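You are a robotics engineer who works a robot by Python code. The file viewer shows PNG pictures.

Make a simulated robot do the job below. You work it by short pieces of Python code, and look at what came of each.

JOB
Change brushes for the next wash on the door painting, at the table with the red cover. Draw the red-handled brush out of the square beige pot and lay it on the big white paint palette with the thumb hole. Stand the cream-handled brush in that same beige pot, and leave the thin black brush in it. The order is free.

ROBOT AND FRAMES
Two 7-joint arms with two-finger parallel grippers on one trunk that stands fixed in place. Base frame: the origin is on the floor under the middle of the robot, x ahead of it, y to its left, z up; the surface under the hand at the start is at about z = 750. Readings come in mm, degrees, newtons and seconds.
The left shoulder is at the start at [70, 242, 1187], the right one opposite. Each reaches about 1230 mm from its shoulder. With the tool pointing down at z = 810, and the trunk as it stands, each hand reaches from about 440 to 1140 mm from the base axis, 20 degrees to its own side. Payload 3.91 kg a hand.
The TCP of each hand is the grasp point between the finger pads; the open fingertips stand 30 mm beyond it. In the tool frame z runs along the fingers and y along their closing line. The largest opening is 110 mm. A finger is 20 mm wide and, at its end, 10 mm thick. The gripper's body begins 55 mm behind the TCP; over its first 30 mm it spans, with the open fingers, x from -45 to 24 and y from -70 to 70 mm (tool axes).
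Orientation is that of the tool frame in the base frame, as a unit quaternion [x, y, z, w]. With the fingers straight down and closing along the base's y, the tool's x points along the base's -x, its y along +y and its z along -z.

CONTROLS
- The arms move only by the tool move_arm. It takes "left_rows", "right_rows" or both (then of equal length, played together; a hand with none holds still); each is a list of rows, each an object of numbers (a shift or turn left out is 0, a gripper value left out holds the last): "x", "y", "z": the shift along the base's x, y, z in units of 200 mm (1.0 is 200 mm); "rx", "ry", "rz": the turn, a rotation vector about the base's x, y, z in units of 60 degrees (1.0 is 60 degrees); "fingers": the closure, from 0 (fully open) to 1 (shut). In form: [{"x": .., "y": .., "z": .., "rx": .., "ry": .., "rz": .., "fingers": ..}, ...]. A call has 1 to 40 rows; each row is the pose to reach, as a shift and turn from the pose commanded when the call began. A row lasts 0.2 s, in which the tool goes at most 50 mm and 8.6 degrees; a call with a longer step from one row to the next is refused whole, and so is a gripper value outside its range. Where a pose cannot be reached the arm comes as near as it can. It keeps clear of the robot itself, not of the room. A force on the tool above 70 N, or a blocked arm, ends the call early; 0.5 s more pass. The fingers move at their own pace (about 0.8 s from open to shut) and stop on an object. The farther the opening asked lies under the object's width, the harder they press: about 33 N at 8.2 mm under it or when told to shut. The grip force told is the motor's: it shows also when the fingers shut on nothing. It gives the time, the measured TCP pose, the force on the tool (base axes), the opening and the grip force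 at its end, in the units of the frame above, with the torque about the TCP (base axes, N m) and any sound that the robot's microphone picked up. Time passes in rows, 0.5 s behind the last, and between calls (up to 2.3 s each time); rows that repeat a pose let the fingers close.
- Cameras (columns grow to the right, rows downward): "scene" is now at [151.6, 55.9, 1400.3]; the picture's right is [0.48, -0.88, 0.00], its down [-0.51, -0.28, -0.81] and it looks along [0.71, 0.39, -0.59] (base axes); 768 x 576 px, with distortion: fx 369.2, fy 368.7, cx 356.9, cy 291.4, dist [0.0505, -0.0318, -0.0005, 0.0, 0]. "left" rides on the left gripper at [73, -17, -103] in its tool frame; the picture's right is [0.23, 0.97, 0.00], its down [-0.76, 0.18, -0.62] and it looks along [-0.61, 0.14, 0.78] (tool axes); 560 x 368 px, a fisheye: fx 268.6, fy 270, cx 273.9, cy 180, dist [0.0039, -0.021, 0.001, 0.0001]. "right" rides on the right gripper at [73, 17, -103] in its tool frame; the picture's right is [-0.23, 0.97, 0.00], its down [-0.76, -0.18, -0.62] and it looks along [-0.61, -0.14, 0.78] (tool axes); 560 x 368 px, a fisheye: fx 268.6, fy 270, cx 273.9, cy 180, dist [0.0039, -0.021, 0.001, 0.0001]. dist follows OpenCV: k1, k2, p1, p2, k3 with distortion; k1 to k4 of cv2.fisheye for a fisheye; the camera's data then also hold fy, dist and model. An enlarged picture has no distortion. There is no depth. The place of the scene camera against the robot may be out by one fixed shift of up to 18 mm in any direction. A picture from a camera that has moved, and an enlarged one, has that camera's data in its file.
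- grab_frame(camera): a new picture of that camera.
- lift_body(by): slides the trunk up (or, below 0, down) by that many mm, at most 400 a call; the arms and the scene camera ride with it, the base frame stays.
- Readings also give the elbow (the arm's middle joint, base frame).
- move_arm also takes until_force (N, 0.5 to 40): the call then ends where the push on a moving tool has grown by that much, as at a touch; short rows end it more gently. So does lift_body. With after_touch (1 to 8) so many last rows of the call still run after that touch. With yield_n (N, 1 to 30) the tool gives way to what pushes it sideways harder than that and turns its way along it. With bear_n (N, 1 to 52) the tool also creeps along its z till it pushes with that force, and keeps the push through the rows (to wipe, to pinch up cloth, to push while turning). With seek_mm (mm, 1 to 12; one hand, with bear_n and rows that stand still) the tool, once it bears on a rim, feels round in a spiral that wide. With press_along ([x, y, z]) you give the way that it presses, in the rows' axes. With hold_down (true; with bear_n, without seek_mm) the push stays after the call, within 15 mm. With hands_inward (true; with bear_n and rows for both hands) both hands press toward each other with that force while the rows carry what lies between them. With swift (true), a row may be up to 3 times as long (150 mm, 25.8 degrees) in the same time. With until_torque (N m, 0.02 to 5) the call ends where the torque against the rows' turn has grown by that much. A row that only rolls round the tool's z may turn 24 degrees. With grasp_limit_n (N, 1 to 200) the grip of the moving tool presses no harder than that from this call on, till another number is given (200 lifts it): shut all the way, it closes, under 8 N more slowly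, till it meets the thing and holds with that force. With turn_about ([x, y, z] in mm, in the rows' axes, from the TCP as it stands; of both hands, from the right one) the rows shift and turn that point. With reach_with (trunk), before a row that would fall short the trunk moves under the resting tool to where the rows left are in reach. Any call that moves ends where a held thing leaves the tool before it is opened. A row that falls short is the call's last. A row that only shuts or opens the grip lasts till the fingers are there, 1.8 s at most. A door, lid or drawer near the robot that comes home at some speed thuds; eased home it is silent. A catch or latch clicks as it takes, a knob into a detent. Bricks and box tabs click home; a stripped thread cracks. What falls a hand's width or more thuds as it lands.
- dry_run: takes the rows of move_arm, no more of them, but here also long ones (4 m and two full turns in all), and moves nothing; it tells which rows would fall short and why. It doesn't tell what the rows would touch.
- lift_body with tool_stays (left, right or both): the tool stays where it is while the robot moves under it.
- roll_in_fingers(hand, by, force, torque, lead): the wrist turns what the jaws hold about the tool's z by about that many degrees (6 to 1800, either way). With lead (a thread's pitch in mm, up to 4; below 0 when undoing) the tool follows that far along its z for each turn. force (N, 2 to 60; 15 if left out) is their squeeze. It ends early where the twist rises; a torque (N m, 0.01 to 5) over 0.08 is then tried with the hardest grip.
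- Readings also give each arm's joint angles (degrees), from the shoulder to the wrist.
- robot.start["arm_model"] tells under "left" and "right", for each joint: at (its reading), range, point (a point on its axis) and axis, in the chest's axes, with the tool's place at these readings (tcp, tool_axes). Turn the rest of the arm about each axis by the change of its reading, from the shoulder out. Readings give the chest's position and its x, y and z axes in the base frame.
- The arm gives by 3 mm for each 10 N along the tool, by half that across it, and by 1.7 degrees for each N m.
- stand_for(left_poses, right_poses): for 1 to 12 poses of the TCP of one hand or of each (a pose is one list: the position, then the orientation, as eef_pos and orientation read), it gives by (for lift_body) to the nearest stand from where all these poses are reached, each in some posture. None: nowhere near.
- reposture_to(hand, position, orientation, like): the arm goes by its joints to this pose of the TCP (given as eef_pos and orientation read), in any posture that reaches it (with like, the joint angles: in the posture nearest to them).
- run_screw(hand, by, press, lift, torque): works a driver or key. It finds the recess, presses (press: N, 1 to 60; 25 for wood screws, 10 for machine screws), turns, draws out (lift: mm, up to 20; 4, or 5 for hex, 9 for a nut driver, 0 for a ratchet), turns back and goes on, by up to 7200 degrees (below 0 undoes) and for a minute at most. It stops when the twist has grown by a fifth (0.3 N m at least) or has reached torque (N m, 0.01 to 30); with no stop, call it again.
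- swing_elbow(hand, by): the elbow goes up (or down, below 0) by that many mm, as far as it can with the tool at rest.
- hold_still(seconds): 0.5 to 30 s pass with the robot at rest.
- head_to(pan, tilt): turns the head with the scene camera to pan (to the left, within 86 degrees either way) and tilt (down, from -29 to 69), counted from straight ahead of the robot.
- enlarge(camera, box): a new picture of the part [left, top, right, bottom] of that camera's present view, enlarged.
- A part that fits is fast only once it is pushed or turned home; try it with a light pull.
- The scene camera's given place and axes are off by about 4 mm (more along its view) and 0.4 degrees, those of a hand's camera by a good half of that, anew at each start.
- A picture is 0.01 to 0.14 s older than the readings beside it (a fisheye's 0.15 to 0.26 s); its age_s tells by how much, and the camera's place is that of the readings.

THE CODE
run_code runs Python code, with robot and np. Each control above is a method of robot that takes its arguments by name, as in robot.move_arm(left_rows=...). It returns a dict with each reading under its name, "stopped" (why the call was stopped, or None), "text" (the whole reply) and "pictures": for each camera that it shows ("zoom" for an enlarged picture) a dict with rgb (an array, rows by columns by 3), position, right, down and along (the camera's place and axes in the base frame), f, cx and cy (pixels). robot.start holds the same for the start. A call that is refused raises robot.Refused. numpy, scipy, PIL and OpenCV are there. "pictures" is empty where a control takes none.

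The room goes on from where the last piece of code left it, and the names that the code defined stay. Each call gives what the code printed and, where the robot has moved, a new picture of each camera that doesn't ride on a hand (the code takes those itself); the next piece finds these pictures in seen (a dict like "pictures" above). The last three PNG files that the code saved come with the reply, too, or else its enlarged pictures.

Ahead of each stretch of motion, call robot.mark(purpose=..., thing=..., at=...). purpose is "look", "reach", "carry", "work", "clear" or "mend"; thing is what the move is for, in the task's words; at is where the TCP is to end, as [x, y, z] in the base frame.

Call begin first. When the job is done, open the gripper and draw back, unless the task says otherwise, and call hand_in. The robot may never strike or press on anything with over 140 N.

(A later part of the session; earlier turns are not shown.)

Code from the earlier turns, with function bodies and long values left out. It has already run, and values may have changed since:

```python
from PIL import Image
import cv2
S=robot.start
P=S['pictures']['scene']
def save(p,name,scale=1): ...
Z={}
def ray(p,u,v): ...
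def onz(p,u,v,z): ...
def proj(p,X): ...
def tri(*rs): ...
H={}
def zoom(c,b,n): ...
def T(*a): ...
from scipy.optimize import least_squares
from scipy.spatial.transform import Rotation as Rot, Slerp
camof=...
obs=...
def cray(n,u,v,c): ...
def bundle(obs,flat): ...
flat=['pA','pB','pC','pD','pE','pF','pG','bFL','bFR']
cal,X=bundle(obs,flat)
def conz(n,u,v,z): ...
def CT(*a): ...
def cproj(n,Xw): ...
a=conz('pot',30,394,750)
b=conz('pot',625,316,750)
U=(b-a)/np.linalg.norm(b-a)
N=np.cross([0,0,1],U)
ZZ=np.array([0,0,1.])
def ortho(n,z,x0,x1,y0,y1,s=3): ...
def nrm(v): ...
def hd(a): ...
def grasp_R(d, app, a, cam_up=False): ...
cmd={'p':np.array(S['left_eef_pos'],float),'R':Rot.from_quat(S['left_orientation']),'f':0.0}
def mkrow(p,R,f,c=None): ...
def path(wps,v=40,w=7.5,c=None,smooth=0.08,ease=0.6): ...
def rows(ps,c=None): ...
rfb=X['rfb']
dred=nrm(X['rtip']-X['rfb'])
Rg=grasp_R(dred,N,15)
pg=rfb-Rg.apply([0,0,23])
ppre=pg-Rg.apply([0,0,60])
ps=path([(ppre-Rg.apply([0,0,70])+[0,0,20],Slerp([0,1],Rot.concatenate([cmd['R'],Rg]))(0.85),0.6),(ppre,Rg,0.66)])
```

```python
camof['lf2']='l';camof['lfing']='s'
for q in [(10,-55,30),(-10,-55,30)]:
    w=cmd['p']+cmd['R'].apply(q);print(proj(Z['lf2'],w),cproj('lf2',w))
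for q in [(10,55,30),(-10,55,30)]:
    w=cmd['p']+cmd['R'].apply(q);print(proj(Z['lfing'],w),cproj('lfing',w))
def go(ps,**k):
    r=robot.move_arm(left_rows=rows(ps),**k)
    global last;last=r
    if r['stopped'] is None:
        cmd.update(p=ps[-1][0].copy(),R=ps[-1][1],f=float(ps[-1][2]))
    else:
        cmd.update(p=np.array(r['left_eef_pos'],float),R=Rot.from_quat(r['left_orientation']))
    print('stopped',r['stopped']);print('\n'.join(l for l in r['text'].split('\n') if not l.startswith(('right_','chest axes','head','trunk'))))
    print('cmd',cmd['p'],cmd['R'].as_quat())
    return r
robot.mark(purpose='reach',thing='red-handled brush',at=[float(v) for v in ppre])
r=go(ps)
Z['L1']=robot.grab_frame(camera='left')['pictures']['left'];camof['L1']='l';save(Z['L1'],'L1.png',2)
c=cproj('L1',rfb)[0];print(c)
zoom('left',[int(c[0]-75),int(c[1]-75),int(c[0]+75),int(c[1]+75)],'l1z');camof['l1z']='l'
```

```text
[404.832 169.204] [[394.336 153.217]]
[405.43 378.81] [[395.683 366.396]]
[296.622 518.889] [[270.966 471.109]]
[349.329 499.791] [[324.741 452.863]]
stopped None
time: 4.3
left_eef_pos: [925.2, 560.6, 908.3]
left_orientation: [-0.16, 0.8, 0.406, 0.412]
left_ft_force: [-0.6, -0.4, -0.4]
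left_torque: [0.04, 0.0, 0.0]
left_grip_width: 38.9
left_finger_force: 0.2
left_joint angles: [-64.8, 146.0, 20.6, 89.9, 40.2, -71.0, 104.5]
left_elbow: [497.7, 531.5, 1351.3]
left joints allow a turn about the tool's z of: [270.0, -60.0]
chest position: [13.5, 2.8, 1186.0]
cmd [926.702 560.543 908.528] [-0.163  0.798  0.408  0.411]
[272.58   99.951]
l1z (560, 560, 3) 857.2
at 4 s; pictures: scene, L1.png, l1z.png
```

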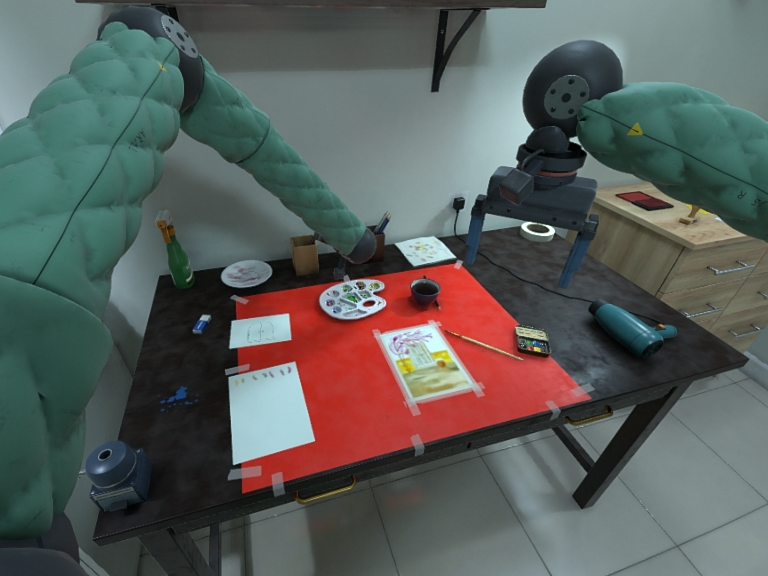

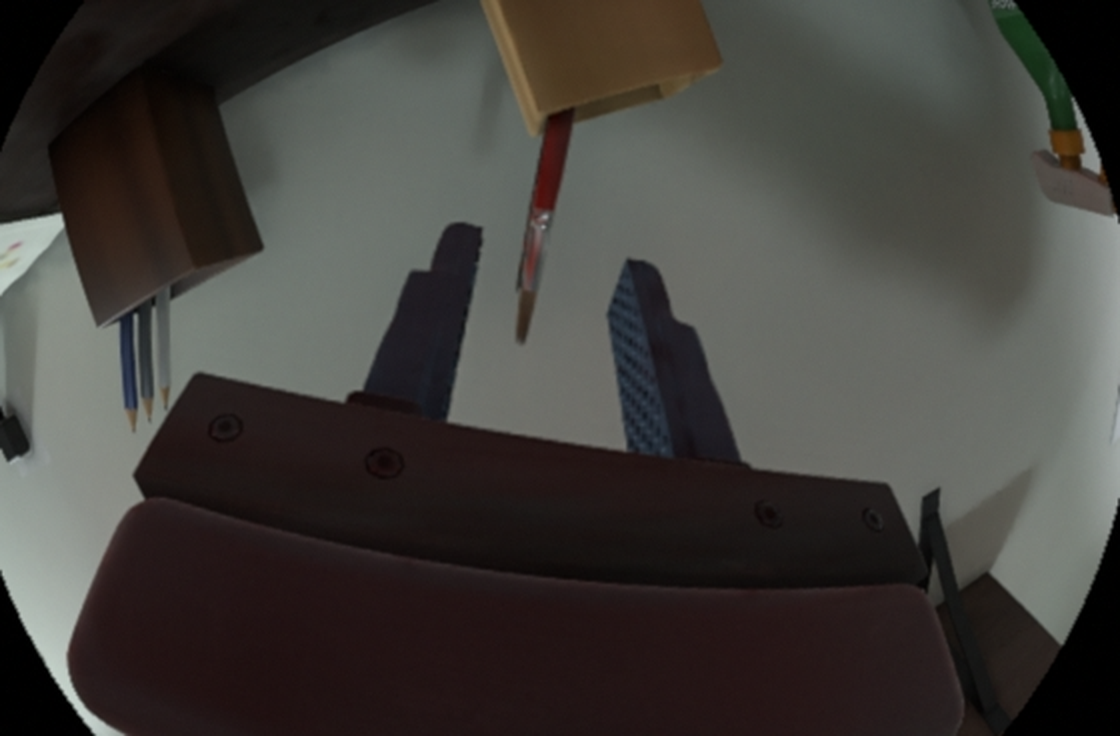

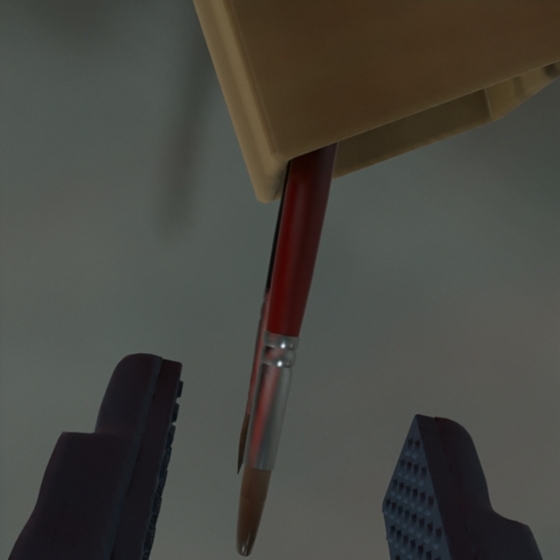

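```python
zoom('left',[230,80,300,150],'l1y');camof['l1y']='l'
zoom('scene',[290,205,350,265],'s1');camof['s1']='s'
zoom('right',[500,145,540,200],'r1');camof['r1']='r'
print('red fb',CT(('pot2',402,322),('rpot2',265,266),('l1z',283,334)))
print('red ft',CT(('pot2',469,194),('rpot2',307,382),('l1z',259,468)))
print('red tip',CT(('pot2',514,103),('rpot2',340,474),('l1z',243,553)))
print('blk fb',CT(('pot2',372,326),('l1z',272,290)))
print('blk ft',CT(('pot2',446,202),('l1z',250,414)))
for k in ['rfb','rft','rtip','tFR','tFL','tBL']:print(k,cproj('l1z',X[k]),cproj('L1',X[k])*2)
```

```text
l1y (560, 560, 3) 2000.2
s1 (576, 768, 3) 3554.2
r1 (560, 560, 3) 1198.8
red fb (array([967.326, 622.385, 884.017]), [1.2, 0.6, 1.1])
red ft (array([978.631, 612.122, 910.478]), [1.0, 0.5, 0.7])
red tip (array([988.17 , 606.311, 928.86 ]), [1.4, 1.0, 0.5])
blk fb (array([980.059, 638.722, 874.189]), [1.7, 1.7])
blk ft (array([990.364, 626.592, 900.451]), [0.5, 0.5])
rfb [[282.959 317.089]] [[545.159 199.902]]
rft [[257.285 452.282]] [[529.131 280.834]]
rtip [[237.144 530.303]] [[516.436 329.453]]
tFR [[275.695 142.93 ]] [[541.073 105.981]]
tFL [[615.501  11.093]] [[723.007  55.302]]
tBL [[505.419  95.154]] [[670.106  87.336]]
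at 4 s; pictures: l1y.png, s1.png, r1.png
```

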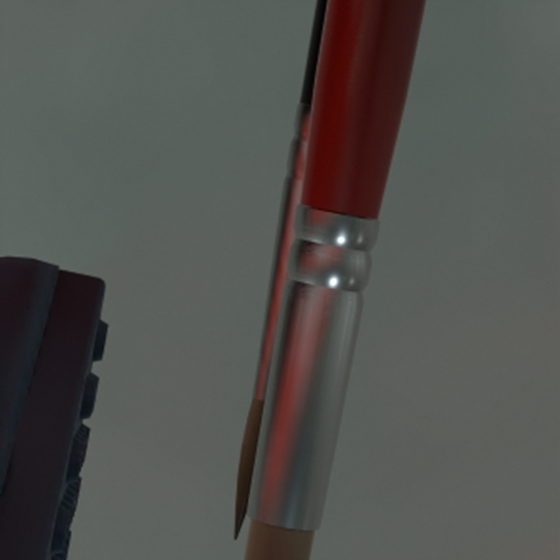

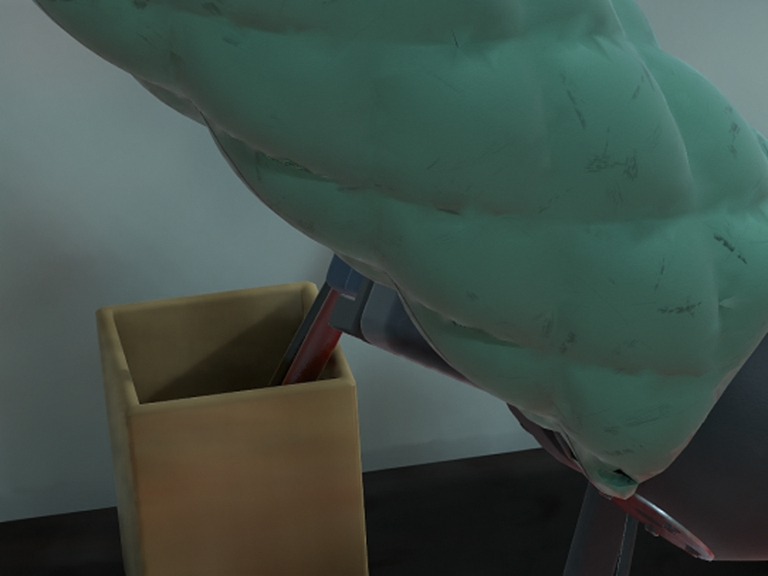

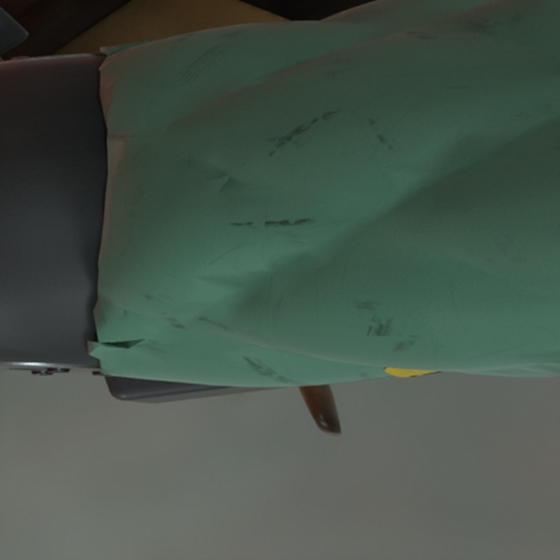

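```python
obs['rfb']=[('pot2',402,320),('rpot2',265,268),('l1y',339,212)]
obs['rft']=[('pot2',469,195),('rpot2',307,384),('l1y',283,525)]
obs['rtip']=[('pot2',516,103),('rpot2',340,474),('l1z',243,553)]
obs['tFR']=[('pot',374,288),('rpot',195,306),('l1z',279,163),('rpot2',140,136),('pot2',385,502)]
obs['tFL']=[('pot',222,307),('rpot',310,237),('lpot',273,323),('L1',361,32.5)]
obs['tBR']=[('pot',346,222),('l1z',262,203),('pot2',323,355)]
obs['tBL']=[('pot',200,240),('rpot',343,280),('l1z',499,118)]
obs['bfb']=[('pot2',373,326),('l1y',319,105)]
obs['bft']=[('pot2',444,201),('l1y',261,401)]
cal0=cal.copy();X0=dict(X)
cal,X=bundle(obs,flat)
for k,v in X.items():print(k,v,' un',round(v@U,1),round(v@N,1))
pm=np.array(last['left_eef_pos']);Rm=Rot.from_quat(last['left_orientation'])
for k in ['rfb','rft','rtip','bfb','bft','tFR','tBR']:print(k,Rm.inv().apply(X[k]-pm))
```

```text
cost 14.100872012246159 cal [[ 5.002  8.585  3.618 -0.036  0.115 -0.28 ]
 [ 0.304  0.484 -0.854 -0.35   0.063 -0.032]
 [-0.977  0.497 -3.336  0.017  0.187  0.153]] table 753.4132467460956
pA [649.209 690.935 753.588]  un -42.5 947.1
pB [745.38  579.623 753.202]  un 104.4 938.4
pC [666.258 511.08  753.248]  un 98.3 833.9
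pD [569.932 622.759 753.518]  un -48.9 842.8
pE [611.535 459.25  753.428]  un 97.3 758.6
pF [504.738 560.727 753.411]  un -49.9 752.8
pG [728.195 752.639 753.48 ]  un -31.6 1046.8
ctip [883.306 193.408 752.443]  un 477.4 768.0
cferr [882.668 145.255 751.051]  un 511.4 733.9
cend [874.053  -0.569 752.824]  un 609.9 626.1
bFL [903.774 670.807 753.611]  un 149.5 1115.5
bFR [954.066 620.769 753.299]  un 220.4 1116.7
tFL [905.132 670.6   851.735]  un 150.6 1116.4
tFR [952.179 618.733 853.387]  un 220.6 1113.9
tBL [954.838 719.158 852.498]  un 150.4 1185.9
rtip [991.191 608.212 931.031]  un 255.3 1134.5
rft [982.247 614.485 912.102]  un 244.6 1132.5
rfb [971.666 625.756 884.933]  un 229.1 1132.8
tBR [1002.166  668.471  852.589]  un 219.8 1184.4
bfb [984.071 641.849 874.77 ]  un 226.2 1152.9
bft [994.769 629.609 901.814]  un 242.5 1152.0
rfb [-4.762  0.813 83.229]
rft [-33.531   1.651  71.03 ]
rtip [-54.409   2.285  64.597]
bfb [ -3.04   -1.808 105.731]
bft [-31.857  -1.704  92.878]
tFR [31.449 -8.361 77.87 ]
tBR [  5.524  -7.49  143.447]
at 4 s; pictures: none, as the robot has not moved
```

```python
dred=nrm(X['rtip']+X['rft']-2*X['rfb'])
G=X['rfb']-8*dred
Rg=grasp_R(dred,N,13)
pg=G-Rg.apply([0,0,22])
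print(dred,G,pg,np.degrees((Rg*Rm.inv()).magnitude()))
for k in ['rfb','rft','bfb','bft','tFR','tBR']:print(k,Rg.inv().apply(X[k]-pg))
off=cmd['p']-pm
ps=path([(pg+off,Rg,0.74)],v=20,w=4)
print(len(ps),robot.dry_run(left_rows=rows(ps))['text'])
robot.mark(purpose='reach',thing='red-handled brush',at=[float(v) for v in pg])
r=go(ps)
Z['L2']=robot.grab_frame(camera='left')['pictures']['left'];camof['L2']='l';save(Z['L2'],'L2.png',2)
zoom('left',[195,70,355,230],'l2z');camof['l2z']='l'
for k in ['rfb','rft','rtip','bfb','bft']:print(k,cproj('l2z',X[k]))
```

```text
[ 0.357 -0.342  0.869] [968.808 628.491 877.979] [955.345 611.719 882.609] 8.613754277059837
rfb [-7.795  0.    20.2  ]
rft [-38.057  -0.012  12.366]
bfb [-2.709 -2.516 42.2  ]
bft [-33.094  -3.264  33.724]
tFR [27.482 -8.152  9.559]
tBR [11.466 -7.86  78.237]
5 left hand would fall short: row 2, 3, 4, 5 (row 2: joint 1, 2 at its end (1 is at the shoulder); short by 16.0 mm and 2.0 degrees; another posture of the arm reaches the last pose; with reach_with the robot looks for a place from which the rows are in reach)
stopped None
time: 5.2
left_eef_pos: [928.5, 568.2, 905.8]
left_orientation: [-0.159, 0.796, 0.406, 0.42]
left_ft_force: [-0.2, 0.7, -1.3]
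left_torque: [0.01, 0.01, 0.02]
left_grip_width: 34.0
left_finger_force: 0.1
left_joint angles: [-65.3, 145.8, 20.3, 89.2, 38.7, -70.6, 105.3]
left_elbow: [498.5, 538.2, 1345.3]
left hand out of reach, approached as far as the arm can: row 2 (row 2: joint 1, 2 at its end (1 is at the shoulder); short by 16.0 mm and 2.0 degrees)
left joints allow a turn about the tool's z of: [270.0, -60.0]
chest position: [13.3, 2.9, 1186.0]
cmd [956.846 611.663 882.836] [-0.141  0.765  0.411  0.476]
l2z (560, 560, 3) 858.5
rfb [[262.126 154.78 ]]
rft [[236.878 292.193]]
rtip [[220.557 378.177]]
bfb [[254.648 105.089]]
bft [[228.524 235.284]]
at 5 s; pictures: scene, L2.png, l2z.png
```

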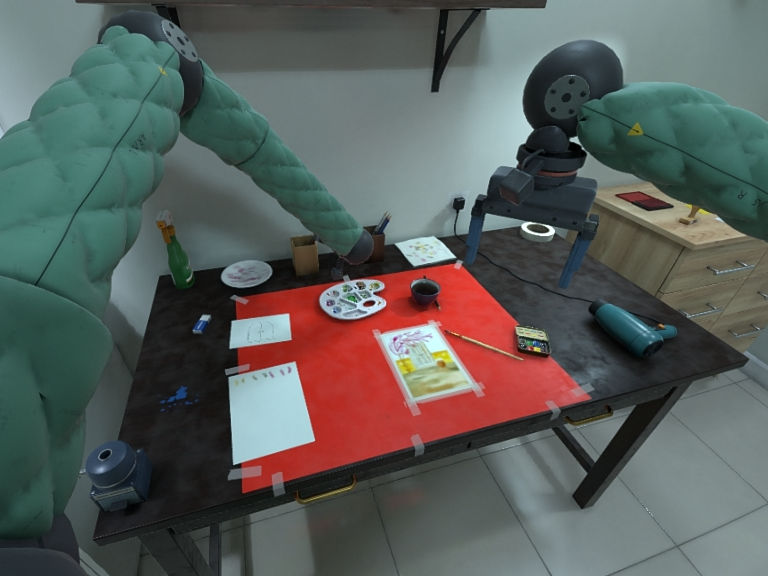

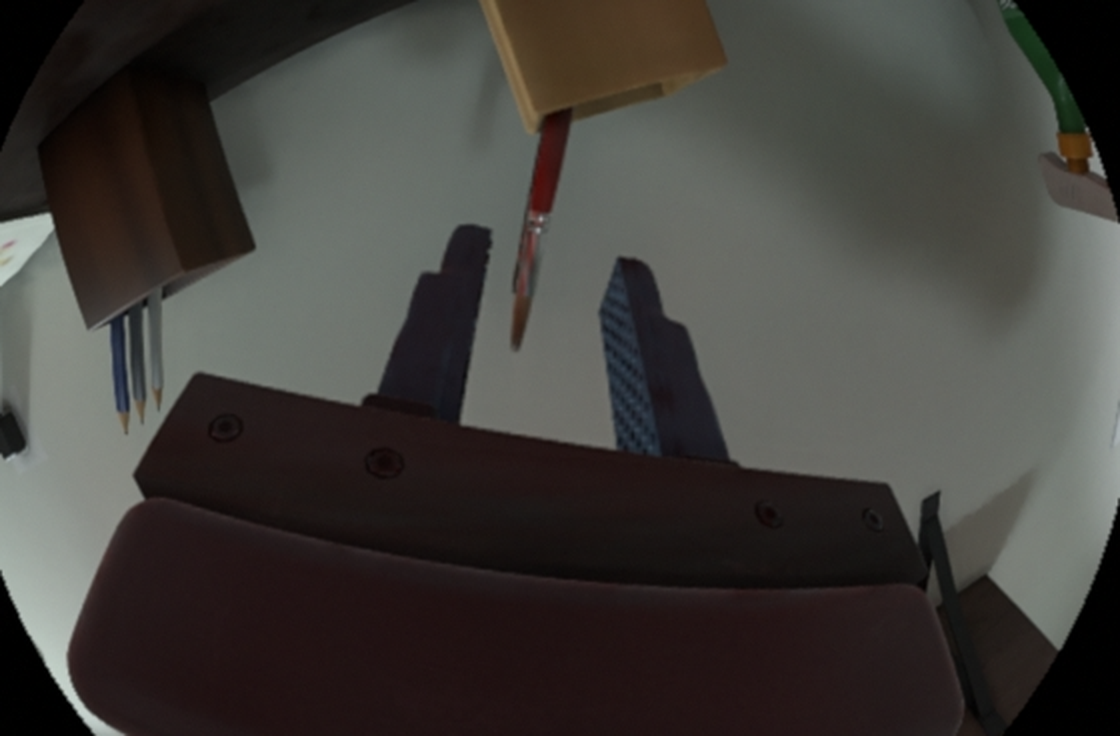

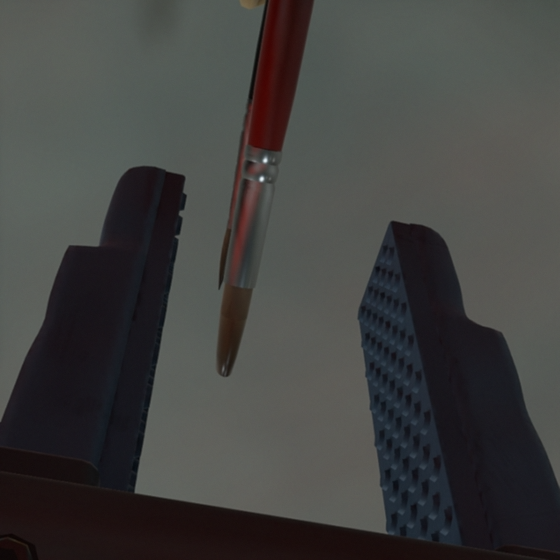

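```python
cmd.update(p=np.array(last['left_eef_pos'],float),R=Rot.from_quat(last['left_orientation']),f=0.70)
AM=S['arm_model']['left'];lo,hi=np.array(AM['range']).T
def fk(q,st=None,dz=0):
    st=st or last
    Rr=np.array(st['chest axes']).T;t=np.array(st['chest position'],float)+[0,0,dz];pts=[]
    for i in range(7):
        p=np.array(AM['point'][i]);pts.append(Rr@p+t)
        Ri=Rot.from_rotvec(nrm(AM['axis'][i])*np.radians(q[i]-AM['at'][i])).as_matrix()
        t=t+Rr@(p-Ri@p);Rr=Rr@Ri
    return Rr@np.array(AM['tcp'])+t,Rot.from_matrix(Rr@np.array(AM['tool_axes']).T),np.array(pts)
q0=np.array(last['left_joint angles'])
p_,R_,pts=fk(q0);print(p_,cmd['p'],np.degrees((R_*cmd['R'].inv()).magnitude()));print(pts)
def ik(p,R,q,ez=None,dz=0,bounded=False):
    def f(x):
        a,b,c=fk(x,dz=dz);r=list(a-p)+list(np.degrees((b*R.inv()).as_rotvec())*3)+list((x-q)*0.005)
        if ez is not None:r.append((c[3][2]-ez)*0.3)
        return r
    s=least_squares(f,np.clip(q,lo+.1,hi-.1) if bounded else q,bounds=(lo,hi) if bounded else (-np.inf,np.inf))
    return s.x,np.linalg.norm(s.fun[:6]),fk(s.x,dz=dz)[2]
np.set_printoptions(precision=1)
for nm,(p,R) in dict(now=(cmd['p'],cmd['R']),grasp=(pg,Rg),lift=(pg+dred*130,Rg)).items():
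    q=q0.copy();print(nm)
    for ez in (1345,1300,1250,1200,1150,1100,1050,1000):
        q,e,pts=ik(p,R,q,ez);print(ez,q,round(e,1),pts[3])
np.set_printoptions(precision=3)
```

```text
[920.729 564.436 916.06 ] [928.5 568.2 905.8] 0.605558720567319
[[  74.114  153.604 1186.912]
 [  74.138  240.205 1187.102]
 [ 196.148  331.326 1242.997]
 [ 502.05   533.191 1344.707]
 [ 621.895  509.902 1235.282]
 [ 817.841  415.761  974.518]
 [ 847.604  458.8    957.563]]
now
1345 [-65.8 148.1  17.7  87.3  40.7 -67.9 106.8] 0.0 [ 513.3  515.9 1345. ]
1300 [-70.3 139.9  30.6  87.3  33.9 -73.7  98.6] 0.0 [ 486.3  573.7 1300. ]
1250 [-76.8 133.7  43.9  87.3  27.4 -78.1  91.1] 0.0 [ 462.   613.5 1250. ]
1200 [-84.9 129.3  57.7  87.3  21.4 -81.1  84.3] 0.0 [ 441.3  638.7 1200. ]
1150 [-94.2 126.6  72.2  87.3  15.7 -83.3  77.7] 0.0 [ 423.1  653.3 1150. ]
1100 [-104.3  125.5   87.2   87.3    9.9  -84.8   71.3] 0.0 [ 407.1  659.  1100. ]
1050 [-114.5  126.   102.2   87.3    4.2  -85.5   64.9] 0.0 [ 393.   656.6 1050. ]
1000 [-124.   128.   116.6   87.3   -1.7  -85.7   58.4] 0.0 [ 380.8  646.1 1000. ]
grasp
1345 [-68.8 164.5  -5.7  80.9  43.  -54.6 129.6] 0.6 [ 572.7  388.2 1339.9]
1300 [-71.2 146.1  18.9  80.8  29.8 -66.7 111.1] 0.0 [ 516.9  531.8 1300. ]
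1250 [-76.9 137.2  35.   80.8  21.6 -71.4 100.8] 0.0 [ 481.8  591.9 1250. ]
1200 [-84.4 131.5  50.1  80.8  14.9 -74.   92.5] 0.0 [ 454.3  626.4 1200. ]
1150 [-93.5 127.9  65.7  80.8   8.7 -75.5  85. ] 0.0 [ 431.   646.5 1150. ]
1100 [-103.6  126.1   81.7   80.8    2.9  -76.2   78. ] 0.0 [ 410.9  655.9 1100. ]
1050 [-114.   126.1   97.9   80.8   -2.8  -76.2   71.2] 0.0 [ 393.6  656.1 1050. ]
1000 [-123.9  127.7  113.5   80.8   -8.4  -75.6   64.4] 0.0 [ 378.8  647.6 1000. ]
lift
1345 [-65.6 146.3  25.6  79.9  34.7 -67.7  99.1] 0.0 [ 506.2  526.8 1345. ]
1300 [-70.8 139.7  38.5  79.9  28.  -72.   91.5] 0.0 [ 487.7  571.9 1300. ]
1250 [-77.7 134.7  52.3  79.9  21.4 -75.3  84.2] 0.0 [ 471.2  603.8 1250. ]
1200 [-85.8 131.4  66.5  79.9  15.2 -77.5  77.4] 0.0 [ 457.5  623.1 1200. ]
1150 [-94.8 129.7  81.   79.9   9.2 -78.8  70.9] 0.0 [ 446.   632.8 1150. ]
1100 [-104.1  129.6   95.7   79.9    3.3  -79.5   64.4] 0.0 [ 436.4  633.8 1100. ]
1050 [-113.   130.9  110.2   79.9   -2.7  -79.6   57.9] 0.0 [ 428.7  626.5 1050. ]
1000 [-121.1  133.7  124.    79.9   -8.9  -78.9   51.2] 0.0 [ 423.   610.4 1000. ]
at 5 s; pictures: none, as the robot has not moved
```

```python
_fk=fk
FO=cmd['p']-_fk(q0)[0]
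def fk(q,st=None,dz=0):
    a,b,c=_fk(q,st,dz);return a+FO,b,c
np.set_printoptions(precision=1)
for th in (0,10,20,25,30,35):
  for a in (13,20):
    R=grasp_R(dred,Rot.from_rotvec(-dred*np.radians(th)).apply(N),a);p=G-R.apply([0,0,22])
    q,e,pts=ik(p,R,q0,bounded=True)
    ps=path([(p,R,0.72)],v=20,w=6)
    print(th,a,q,round(e,1),'blk',R.inv().apply(X['bfb']-p),'rim',R.inv().apply(X['tFR']-p),robot.dry_run(left_rows=rows(ps))['text'][:110])
C=np.array([880,455,770.])
for yaw in (-20,0,90,110,130,140,150,162):
  for dz in (0,-150):
    R=grasp_R(hd(yaw),-ZZ,15);p=C+35*hd(yaw)-R.apply([0,0,22])
    qq=q0.copy();qq[4:]=[0,-40,np.clip(yaw+10,-170,170)]
    best=min([ik(p,R,np.r_[q0[:4],w],dz=dz,bounded=True) for w in ([150,-40,100],[120,-50,0],[120,-50,160])],key=lambda t:t[1])
    print(yaw,dz,best[0],round(best[1],1))
np.set_printoptions(precision=3)
```

```text
0 13 [-66.  147.   13.7  85.5  31.  -62.5 113.6] 16.7 blk [-2.7 -2.5 42.2] rim [27.5 -8.2  9.6] left hand would fall short: row 1, 2, 3, 4, 5 (row 1: joint 1, 2 at its end (1 is at the shoulder); short by 5
0 20 [-66.  147.   15.6  83.7  39.3 -60.8 107.7] 11.8 blk [-5.2 -2.5 41.7] rim [28.8 -8.2 13. ] left hand would fall short: row 2, 3, 4, 5 (row 2: joint 1, 2 at its end (1 is at the shoulder); short by 14.0
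10 13 [-66.  144.6  14.6  85.7  24.9 -57.4 112.4] 0.0 blk [-2.7  1.  42.3] rim [ 27.1 -11.2  11.2] left hand would fall short: row 4, 5 (row 4: joint 1, 2 at its end (1 is at the shoulder); short by 8.0 mm and
10 20 [-66.  142.6  18.9  84.6  33.6 -55.8 102.6] 0.0 blk [-5.2  1.  41.8] rim [ 28.2 -11.2  14.6] every row is in reach
20 13 [-64.9 137.8  19.1  87.3  18.  -48.8 106.4] 0.0 blk [-2.6  4.6 41.8] rim [ 26.6 -13.9  13.4] every row is in reach
20 20 [-63.7 139.3  18.6  86.1  29.9 -46.   98.7] 0.0 blk [-5.   4.6 41.4] rim [ 27.5 -13.9  16.7] every row is in reach
25 13 [-64.1 135.7  19.7  87.5  15.6 -43.4 104.7] 0.0 blk [-2.5  6.3 41.4] rim [ 26.3 -15.1  14.6] every row is in reach
25 20 [-62.6 138.   18.2  86.3  28.7 -40.6  96.7] 0.0 blk [-4.9  6.3 40.9] rim [ 27.  -15.1  17.8] every row is in reach
30 13 [-63.5 133.5  20.6  87.4  13.6 -37.8 102.5] 0.0 blk [-2.4  8.  40.8] rim [ 26.  -16.2  15.9] every row is in reach
30 20 [-61.6 136.8  17.7  86.2  27.8 -35.   94.6] 0.0 blk [-4.7  8.  40.3] rim [ 26.6 -16.2  19.1] every row is in reach
35 13 [-63.2 131.3  21.9  87.   12.4 -32.   99.9] 0.0 blk [-2.2  9.6 40. ] rim [ 25.7 -17.2  17.3] every row is in reach
35 20 [-60.7 136.   16.9  85.8  27.4 -29.1  92.5] 0.0 blk [-4.4  9.6 39.6] rim [ 26.1 -17.2  20.5] every row is in reach
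-20 0 [-66.  147.   22.7  79.1 128.8 -49.2  -1.9] 58.6
-20 -150 [-66.  147.   34.4  68.7 127.  -77.   -3.7] 1.2
0 0 [-66.  147.   20.7  77.2 136.6 -48.8  11.5] 58.3
0 -150 [-66.  147.   32.   66.  134.  -76.7  10.9] 1.1
90 0 [-66.  146.8  11.8  75.6 164.  -42.4  77.2] 7.1
90 -150 [-56.3 139.6  20.8  78.1 149.1 -55.4  88.8] 0.0
110 0 [-65.9 141.1  17.8  79.6 152.4 -38.1 103.7] 0.0
110 -150 [-51.9 141.   14.4  83.8 152.2 -46.3 106.9] 0.0
130 0 [-62.2 145.1  10.   85.1 158.8 -28.1 120.6] 0.0
130 -150 [-55.2 129.6  30.   89.2 125.1 -48.  144.8] 0.0
140 0 [-66.  134.   26.   87.5 123.8 -33.  155.2] 0.0
140 -150 [-52.7 131.2  26.1  91.6 123.8 -44.2 157. ] 0.0
150 0 [-64.  136.2  22.3  89.6 121.4 -29.3 169.4] 0.0
150 -150 [-50.3 133.8  21.8  93.7 123.  -40.3 169.3] 0.0
162 0 [ -66.   133.    28.2   91.7  105.8  -32.9 -166.8] 0.0
162 -150 [-45.7 146.7   6.6  95.7 141.1 -28.7 172. ] 0.0
at 5 s; pictures: scene
```

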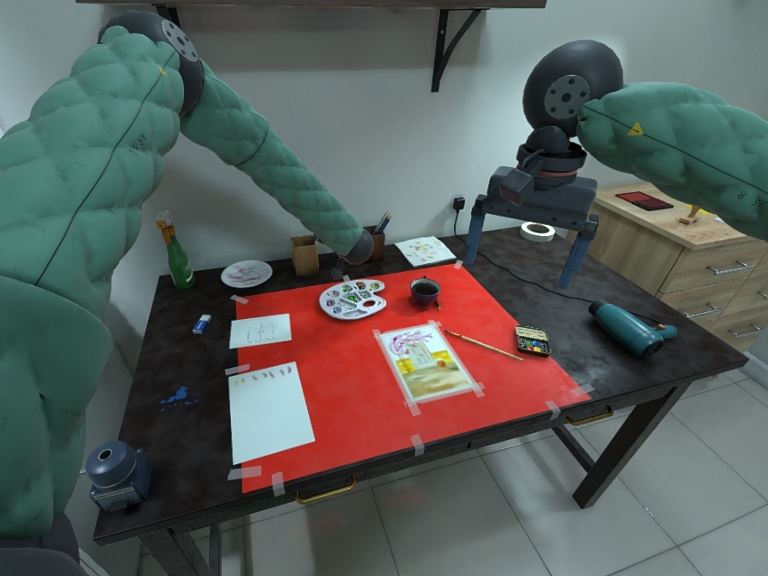

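```python
A_RED=14
Rg=grasp_R(dred,Rot.from_rotvec(-dred*np.radians(20)).apply(N),A_RED);pg=G-Rg.apply([0,0,22])
pl=pg+22*U+125*ZZ
for yaw in (-20,120,130,140,145,150,155,160):
    Rp=grasp_R(hd(yaw),-ZZ,A_RED);pp=C+38*hd(yaw)-Rp.apply([0,0,22])
    c2=dict(p=pl,R=Rg,f=1)
    ps=path([(pg,Rg,0.72)],v=30,w=8)+[(pl,Rg,1)]+path([(pp+[0,0,50],Rp,1),(pp-[0,0,5],Rp,1)],c=c2)
    print(yaw,len(ps),round(np.degrees((Rp*Rg.inv()).magnitude())),robot.dry_run(left_rows=rows(ps))['text'])
print('pal pts')
for a,b in [((607,305),(66,398)),((541,380),(103,279)),((510,229),(161,417)),((389,329),(189,292)),((572,344),(70,347)),((501,381),(115,293))]:
    print(CT(('pal',)+a,('rpal',)+b))
Image.fromarray(np.hstack([ortho('pal',764,760,1020,320,580),ortho('rpal',764,760,1020,320,580)])).save('opal.png')
```

```text
-20 20 81 left hand would fall short: row 16, 17, 18, 19, 20 (row 16: joint 1, 2 at its end (1 is at the shoulder); short by 11.0 mm and 4.0 degrees; another posture of the arm reaches the last pose; with reach_with the robot looks for a place from which the rows are in reach)
120 27 135 every row is in reach
130 28 143 every row is in reach
140 29 150 every row is in reach
145 30 154 every row is in reach
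150 30 158 every row is in reach
155 31 161 every row is in reach
160 31 165 every row is in reach
pal pts
(array([913.174, 378.201, 763.607]), [0.1, 0.1])
(array([828.525, 364.565, 793.798]), [0.7, 0.7])
(array([936.959, 429.917, 764.399]), [0.2, 0.2])
(array([877.395, 445.967, 745.873]), [5.0, 5.0])
(array([881.031, 375.474, 766.556]), [1.9, 1.9])
(array([857.013, 392.84 , 761.574]), [0.0, 0.0])
at 5 s; pictures: scene, opal.png
```

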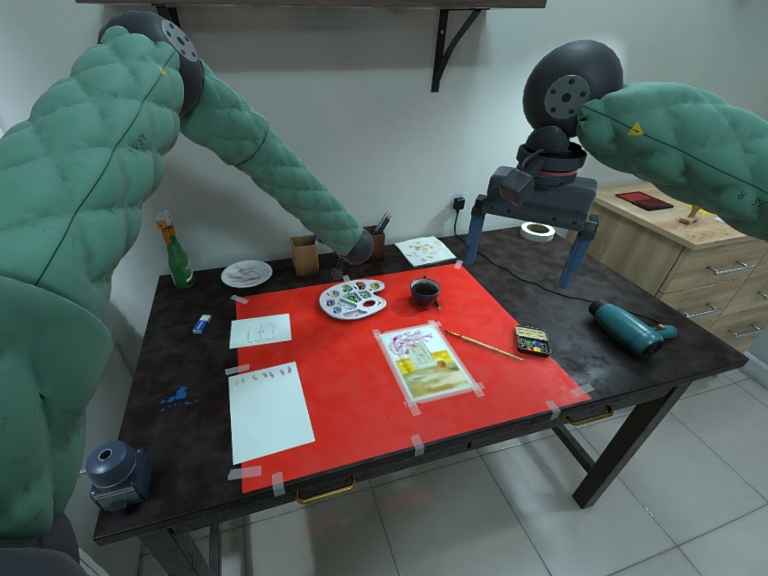

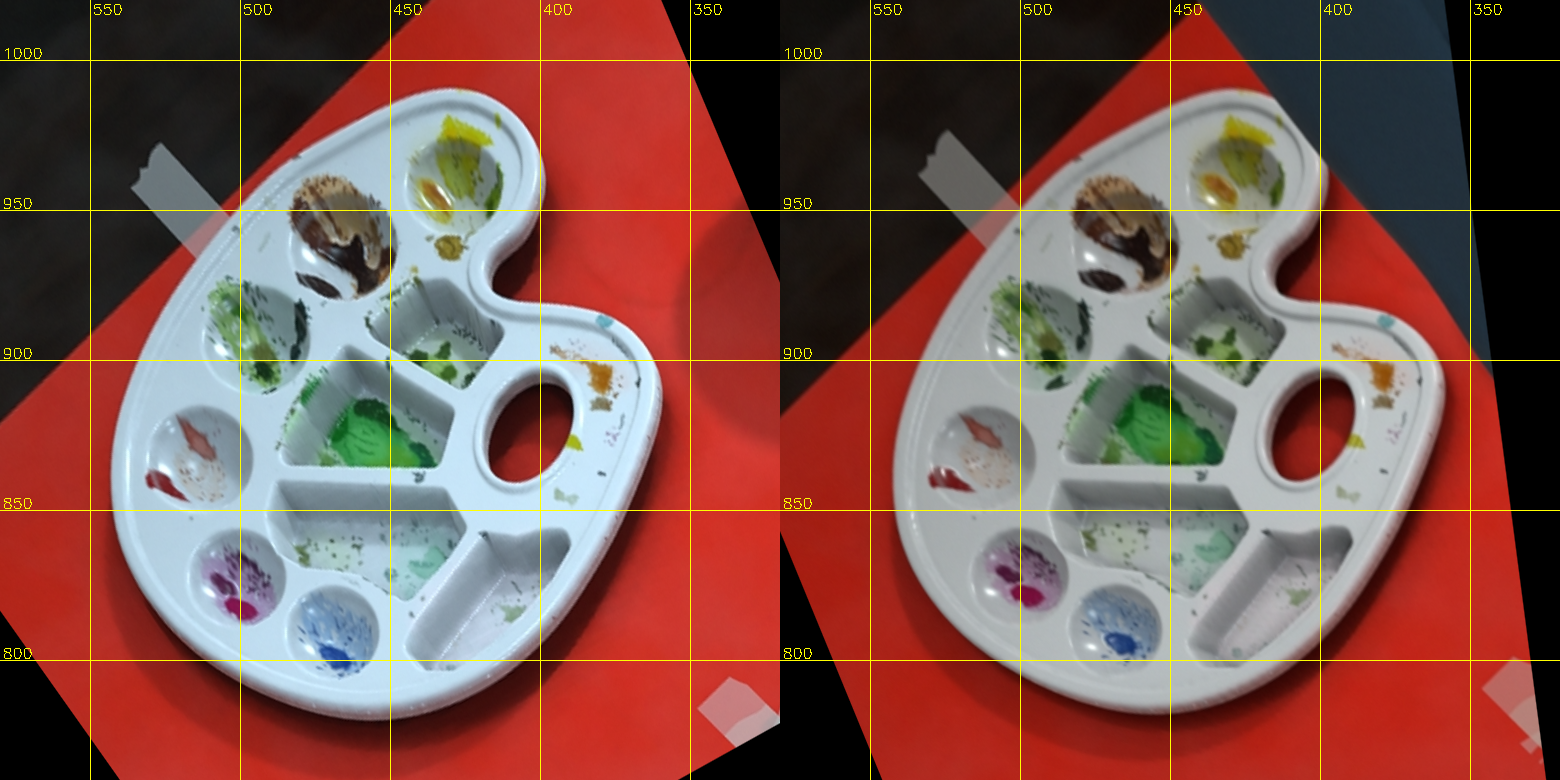

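```python
def go(ps,check=True,**k):
    global last
    if check:
        t=robot.dry_run(left_rows=rows(ps))['text']
        assert 'every row is in reach' in t,t
    r=robot.move_arm(left_rows=rows(ps),**k);last=r
    if r['stopped'] is None and 'out of reach' not in r['text']:
        cmd.update(p=ps[-1][0].copy(),R=ps[-1][1],f=float(ps[-1][2]))
    else:
        cmd.update(p=np.array(r['left_eef_pos'],float),R=Rot.from_quat(r['left_orientation']))
    print('stopped',r['stopped']);print('\n'.join(l for l in r['text'].split('\n') if not l.startswith(('right_','chest axes','head','trunk'))))
    print('cmd',cmd['p'],cmd['R'].as_quat())
    return r
def meas(): return np.array(last['left_eef_pos'],float),Rot.from_quat(last['left_orientation'])
def grab(n,c='left',s=2):
    Z[n]=robot.grab_frame(camera=c)['pictures'][c];camof[n]=c[0];save(Z[n],n+'.png',s)
def zm(c,b,n): zoom(c,[int(v) for v in b],n);camof[n]=c[0]
Rmid=Slerp([0,1],Rot.concatenate([cmd['R'],Rg]))(0.8)
ps=path([(G-Rmid.apply([0,0,42]),Rmid,0.72),(pg,Rg,0.74)],v=18,w=6)
for p,R,f in ps:print(R.inv().apply(G-p),R.inv().apply(X['tFR']-p))
robot.mark(purpose='reach',thing='red-handled brush',at=[float(v) for v in pg])
r=go(ps)
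grab('L3');zm('left',[205,50,365,210],'l3z')
pm,Rm=meas()
for k in ['rfb','rft','rtip','bfb','bft']:print(k,cproj('l3z',X[k]),Rm.inv().apply(X[k]-pm))
```

```text
[ 3.397  0.436 72.148] [31.871 -8.957 63.346]
[ 2.934  1.708 62.463] [31.024 -8.788 53.671]
[ 1.816  1.623 52.049] [ 29.458 -10.086  43.369]
[ 0.16   0.204 41.96 ] [ 27.344 -12.676  33.494]
[ 0.111  0.307 29.231] [ 27.015 -13.256  20.94 ]
[ 0. -0. 22.] [ 26.754 -13.92   13.817]
stopped None
time: 7.9
left_eef_pos: [949.3, 615.8, 887.7]
left_orientation: [-0.031, 0.832, 0.294, 0.469]
left_ft_force: [0.1, 0.1, 0.0]
left_torque: [0.0, 0.0, -0.01]
left_grip_width: 27.8
left_finger_force: 0.0
left_joint angles: [-65.0, 137.4, 20.0, 87.3, 19.0, -49.3, 104.9]
left_elbow: [454.7, 599.8, 1328.8]
left joints allow a turn about the tool's z of: [290.0, -60.0]
chest position: [12.1, 3.7, 1185.5]
cmd [952.03  617.109 886.52 ] [-0.031  0.833  0.293  0.469]
l3z (560, 560, 3) 835.0
rfb [[225.797 379.296]] [-8.035 -0.383 23.287]
rft [[189.859 529.887]] [-38.175  -0.642  14.998]
rtip [[171.777 616.827]] [-59.697  -0.034  11.241]
bfb [[254.91  302.586]] [-3.228  4.155 45.023]
bft [[215.61  446.859]] [-33.55    3.     36.369]
at 8 s; pictures: scene, L3.png, l3z.png
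```

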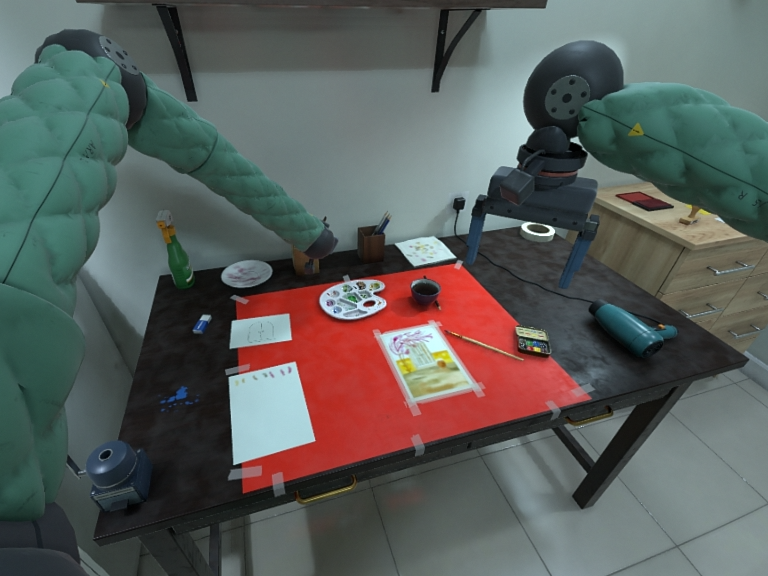

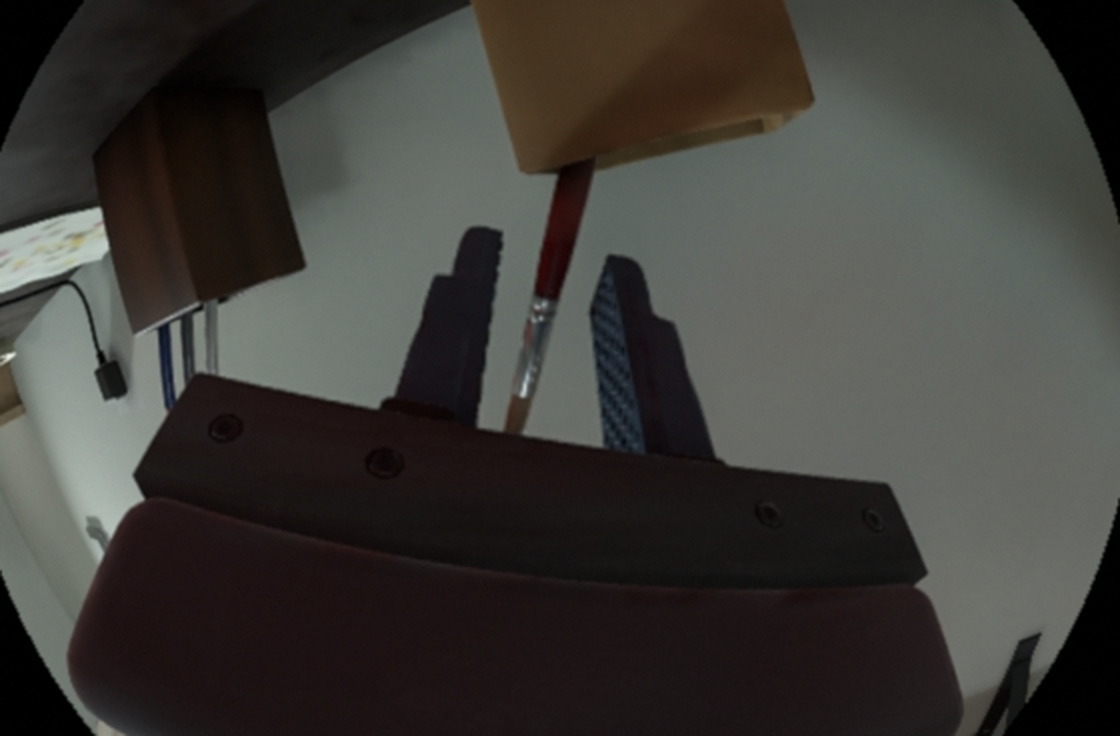

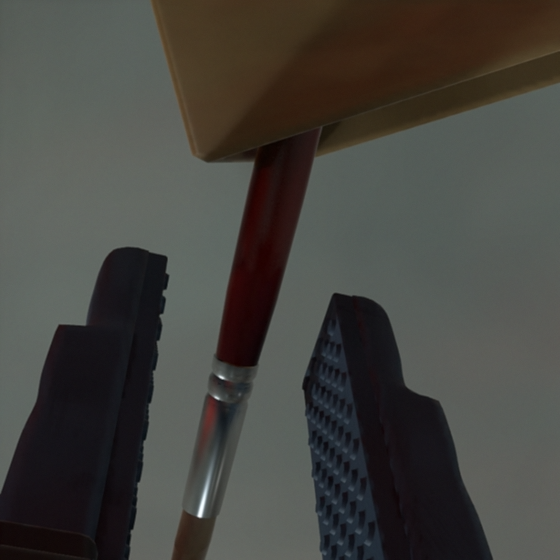

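```python
zm('left',[232,135,302,205],'l3y')
zm('right',[495,140,540,200],'r3')
zm('scene',[298,205,348,255],'s3')
for q in [(10,-13.9,30),(-10,-13.9,30),(10,13.9,30),(-10,13.9,30)]:
    w=pm+Rm.apply(q);print(q,cproj('l3z',w),cproj('r3',w),cproj('s3',w))
for k in ['rfb','rft','rtip','tFR']:print(k,cproj('l3z',X[k]),cproj('r3',X[k]),cproj('s3',X[k]))
print(cproj('L3',X['tFL'])*2)
```

```text
l3y (560, 560, 3) 2089.0
r3 (560, 560, 3) 1084.7
s3 (576, 768, 3) 4267.5
(10, -13.9, 30) [[171.882 255.551]] [[229.989 285.918]] [[345.186 396.494]]
(-10, -13.9, 30) [[152.402 353.835]] [[241.322 329.79 ]] [[379.894 327.84 ]]
(10, 13.9, 30) [[328.658 289.392]] [[336.579 276.06 ]] [[248.924 346.712]]
(-10, 13.9, 30) [[297.533 382.574]] [[349.601 321.647]] [[283.509 277.594]]
rfb [[225.797 379.296]] [[295.902 317.266]] [[329.397 312.142]]
rft [[189.859 529.887]] [[319.558 382.567]] [[383.163 209.103]]
rtip [[171.777 616.827]] [[339.073 432.583]] [[419.466 132.251]]
tFR [[183.889 191.543]] [[225.9   241.385]] [[317.43  458.753]]
[[808.331 114.983]]
at 8 s; pictures: l3y.png, r3.png, s3.png
```

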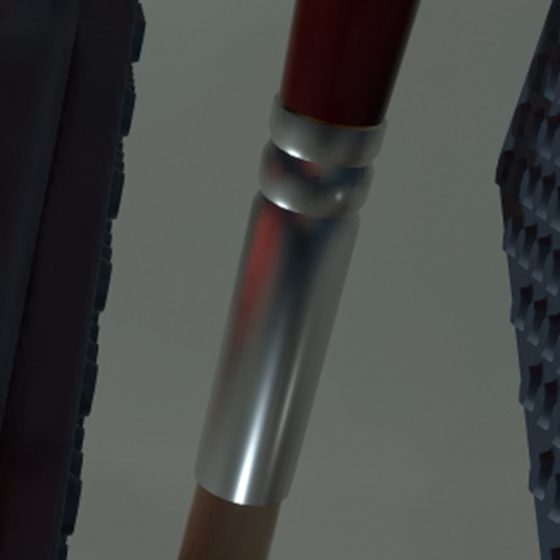

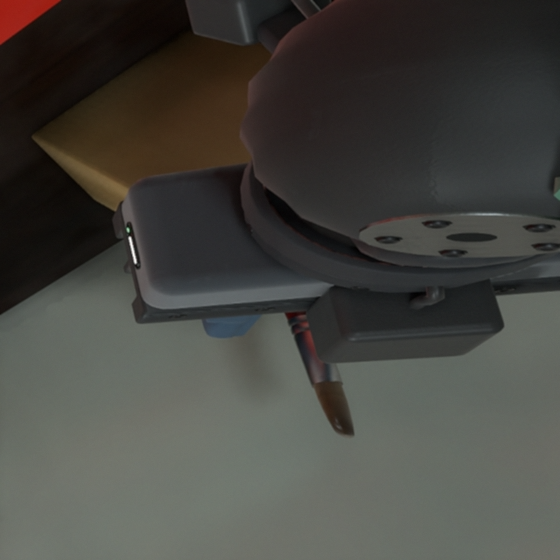

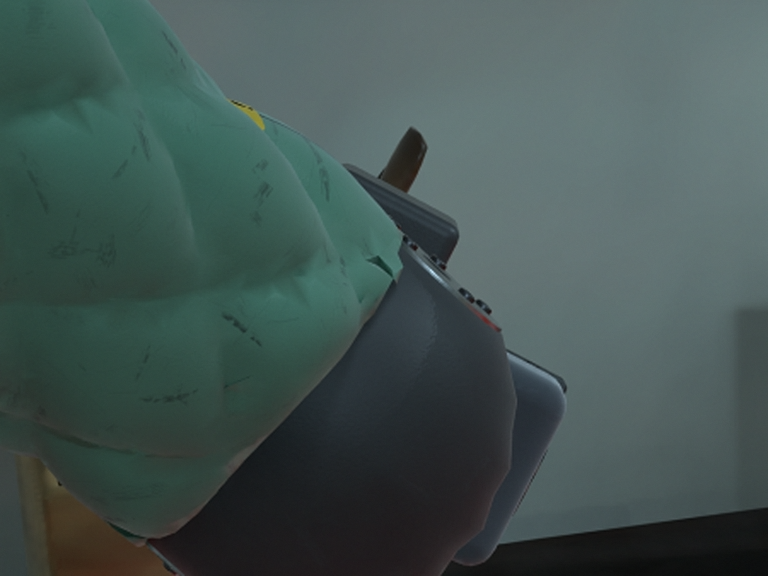

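```python
r=go([(cmd['p'],cmd['R'],1.0)],check=False)
zm('left',[205,50,365,210],'l4z')
```

```text
stopped None
time: 8.7
left_eef_pos: [949.4, 616.8, 887.8]
left_orientation: [-0.032, 0.832, 0.294, 0.47]
left_ft_force: [0.2, 0.5, 0.3]
left_mean force: [0.0, 0.31, 0.25]
left_torque: [0.01, 0.0, 0.0]
left_grip_width: 6.9
left_finger_force: 33.1
left_joint angles: [-64.9, 137.3, 20.0, 87.4, 19.0, -49.3, 104.8]
left_elbow: [452.3, 601.9, 1329.7]
left joints allow a turn about the tool's z of: [290.0, -60.0]
chest position: [12.0, 3.8, 1185.5]
cmd [952.03  617.109 886.52 ] [-0.031  0.833  0.293  0.469]
l4z (560, 560, 3) 835.0
at 9 s; pictures: scene, l4z.png
```

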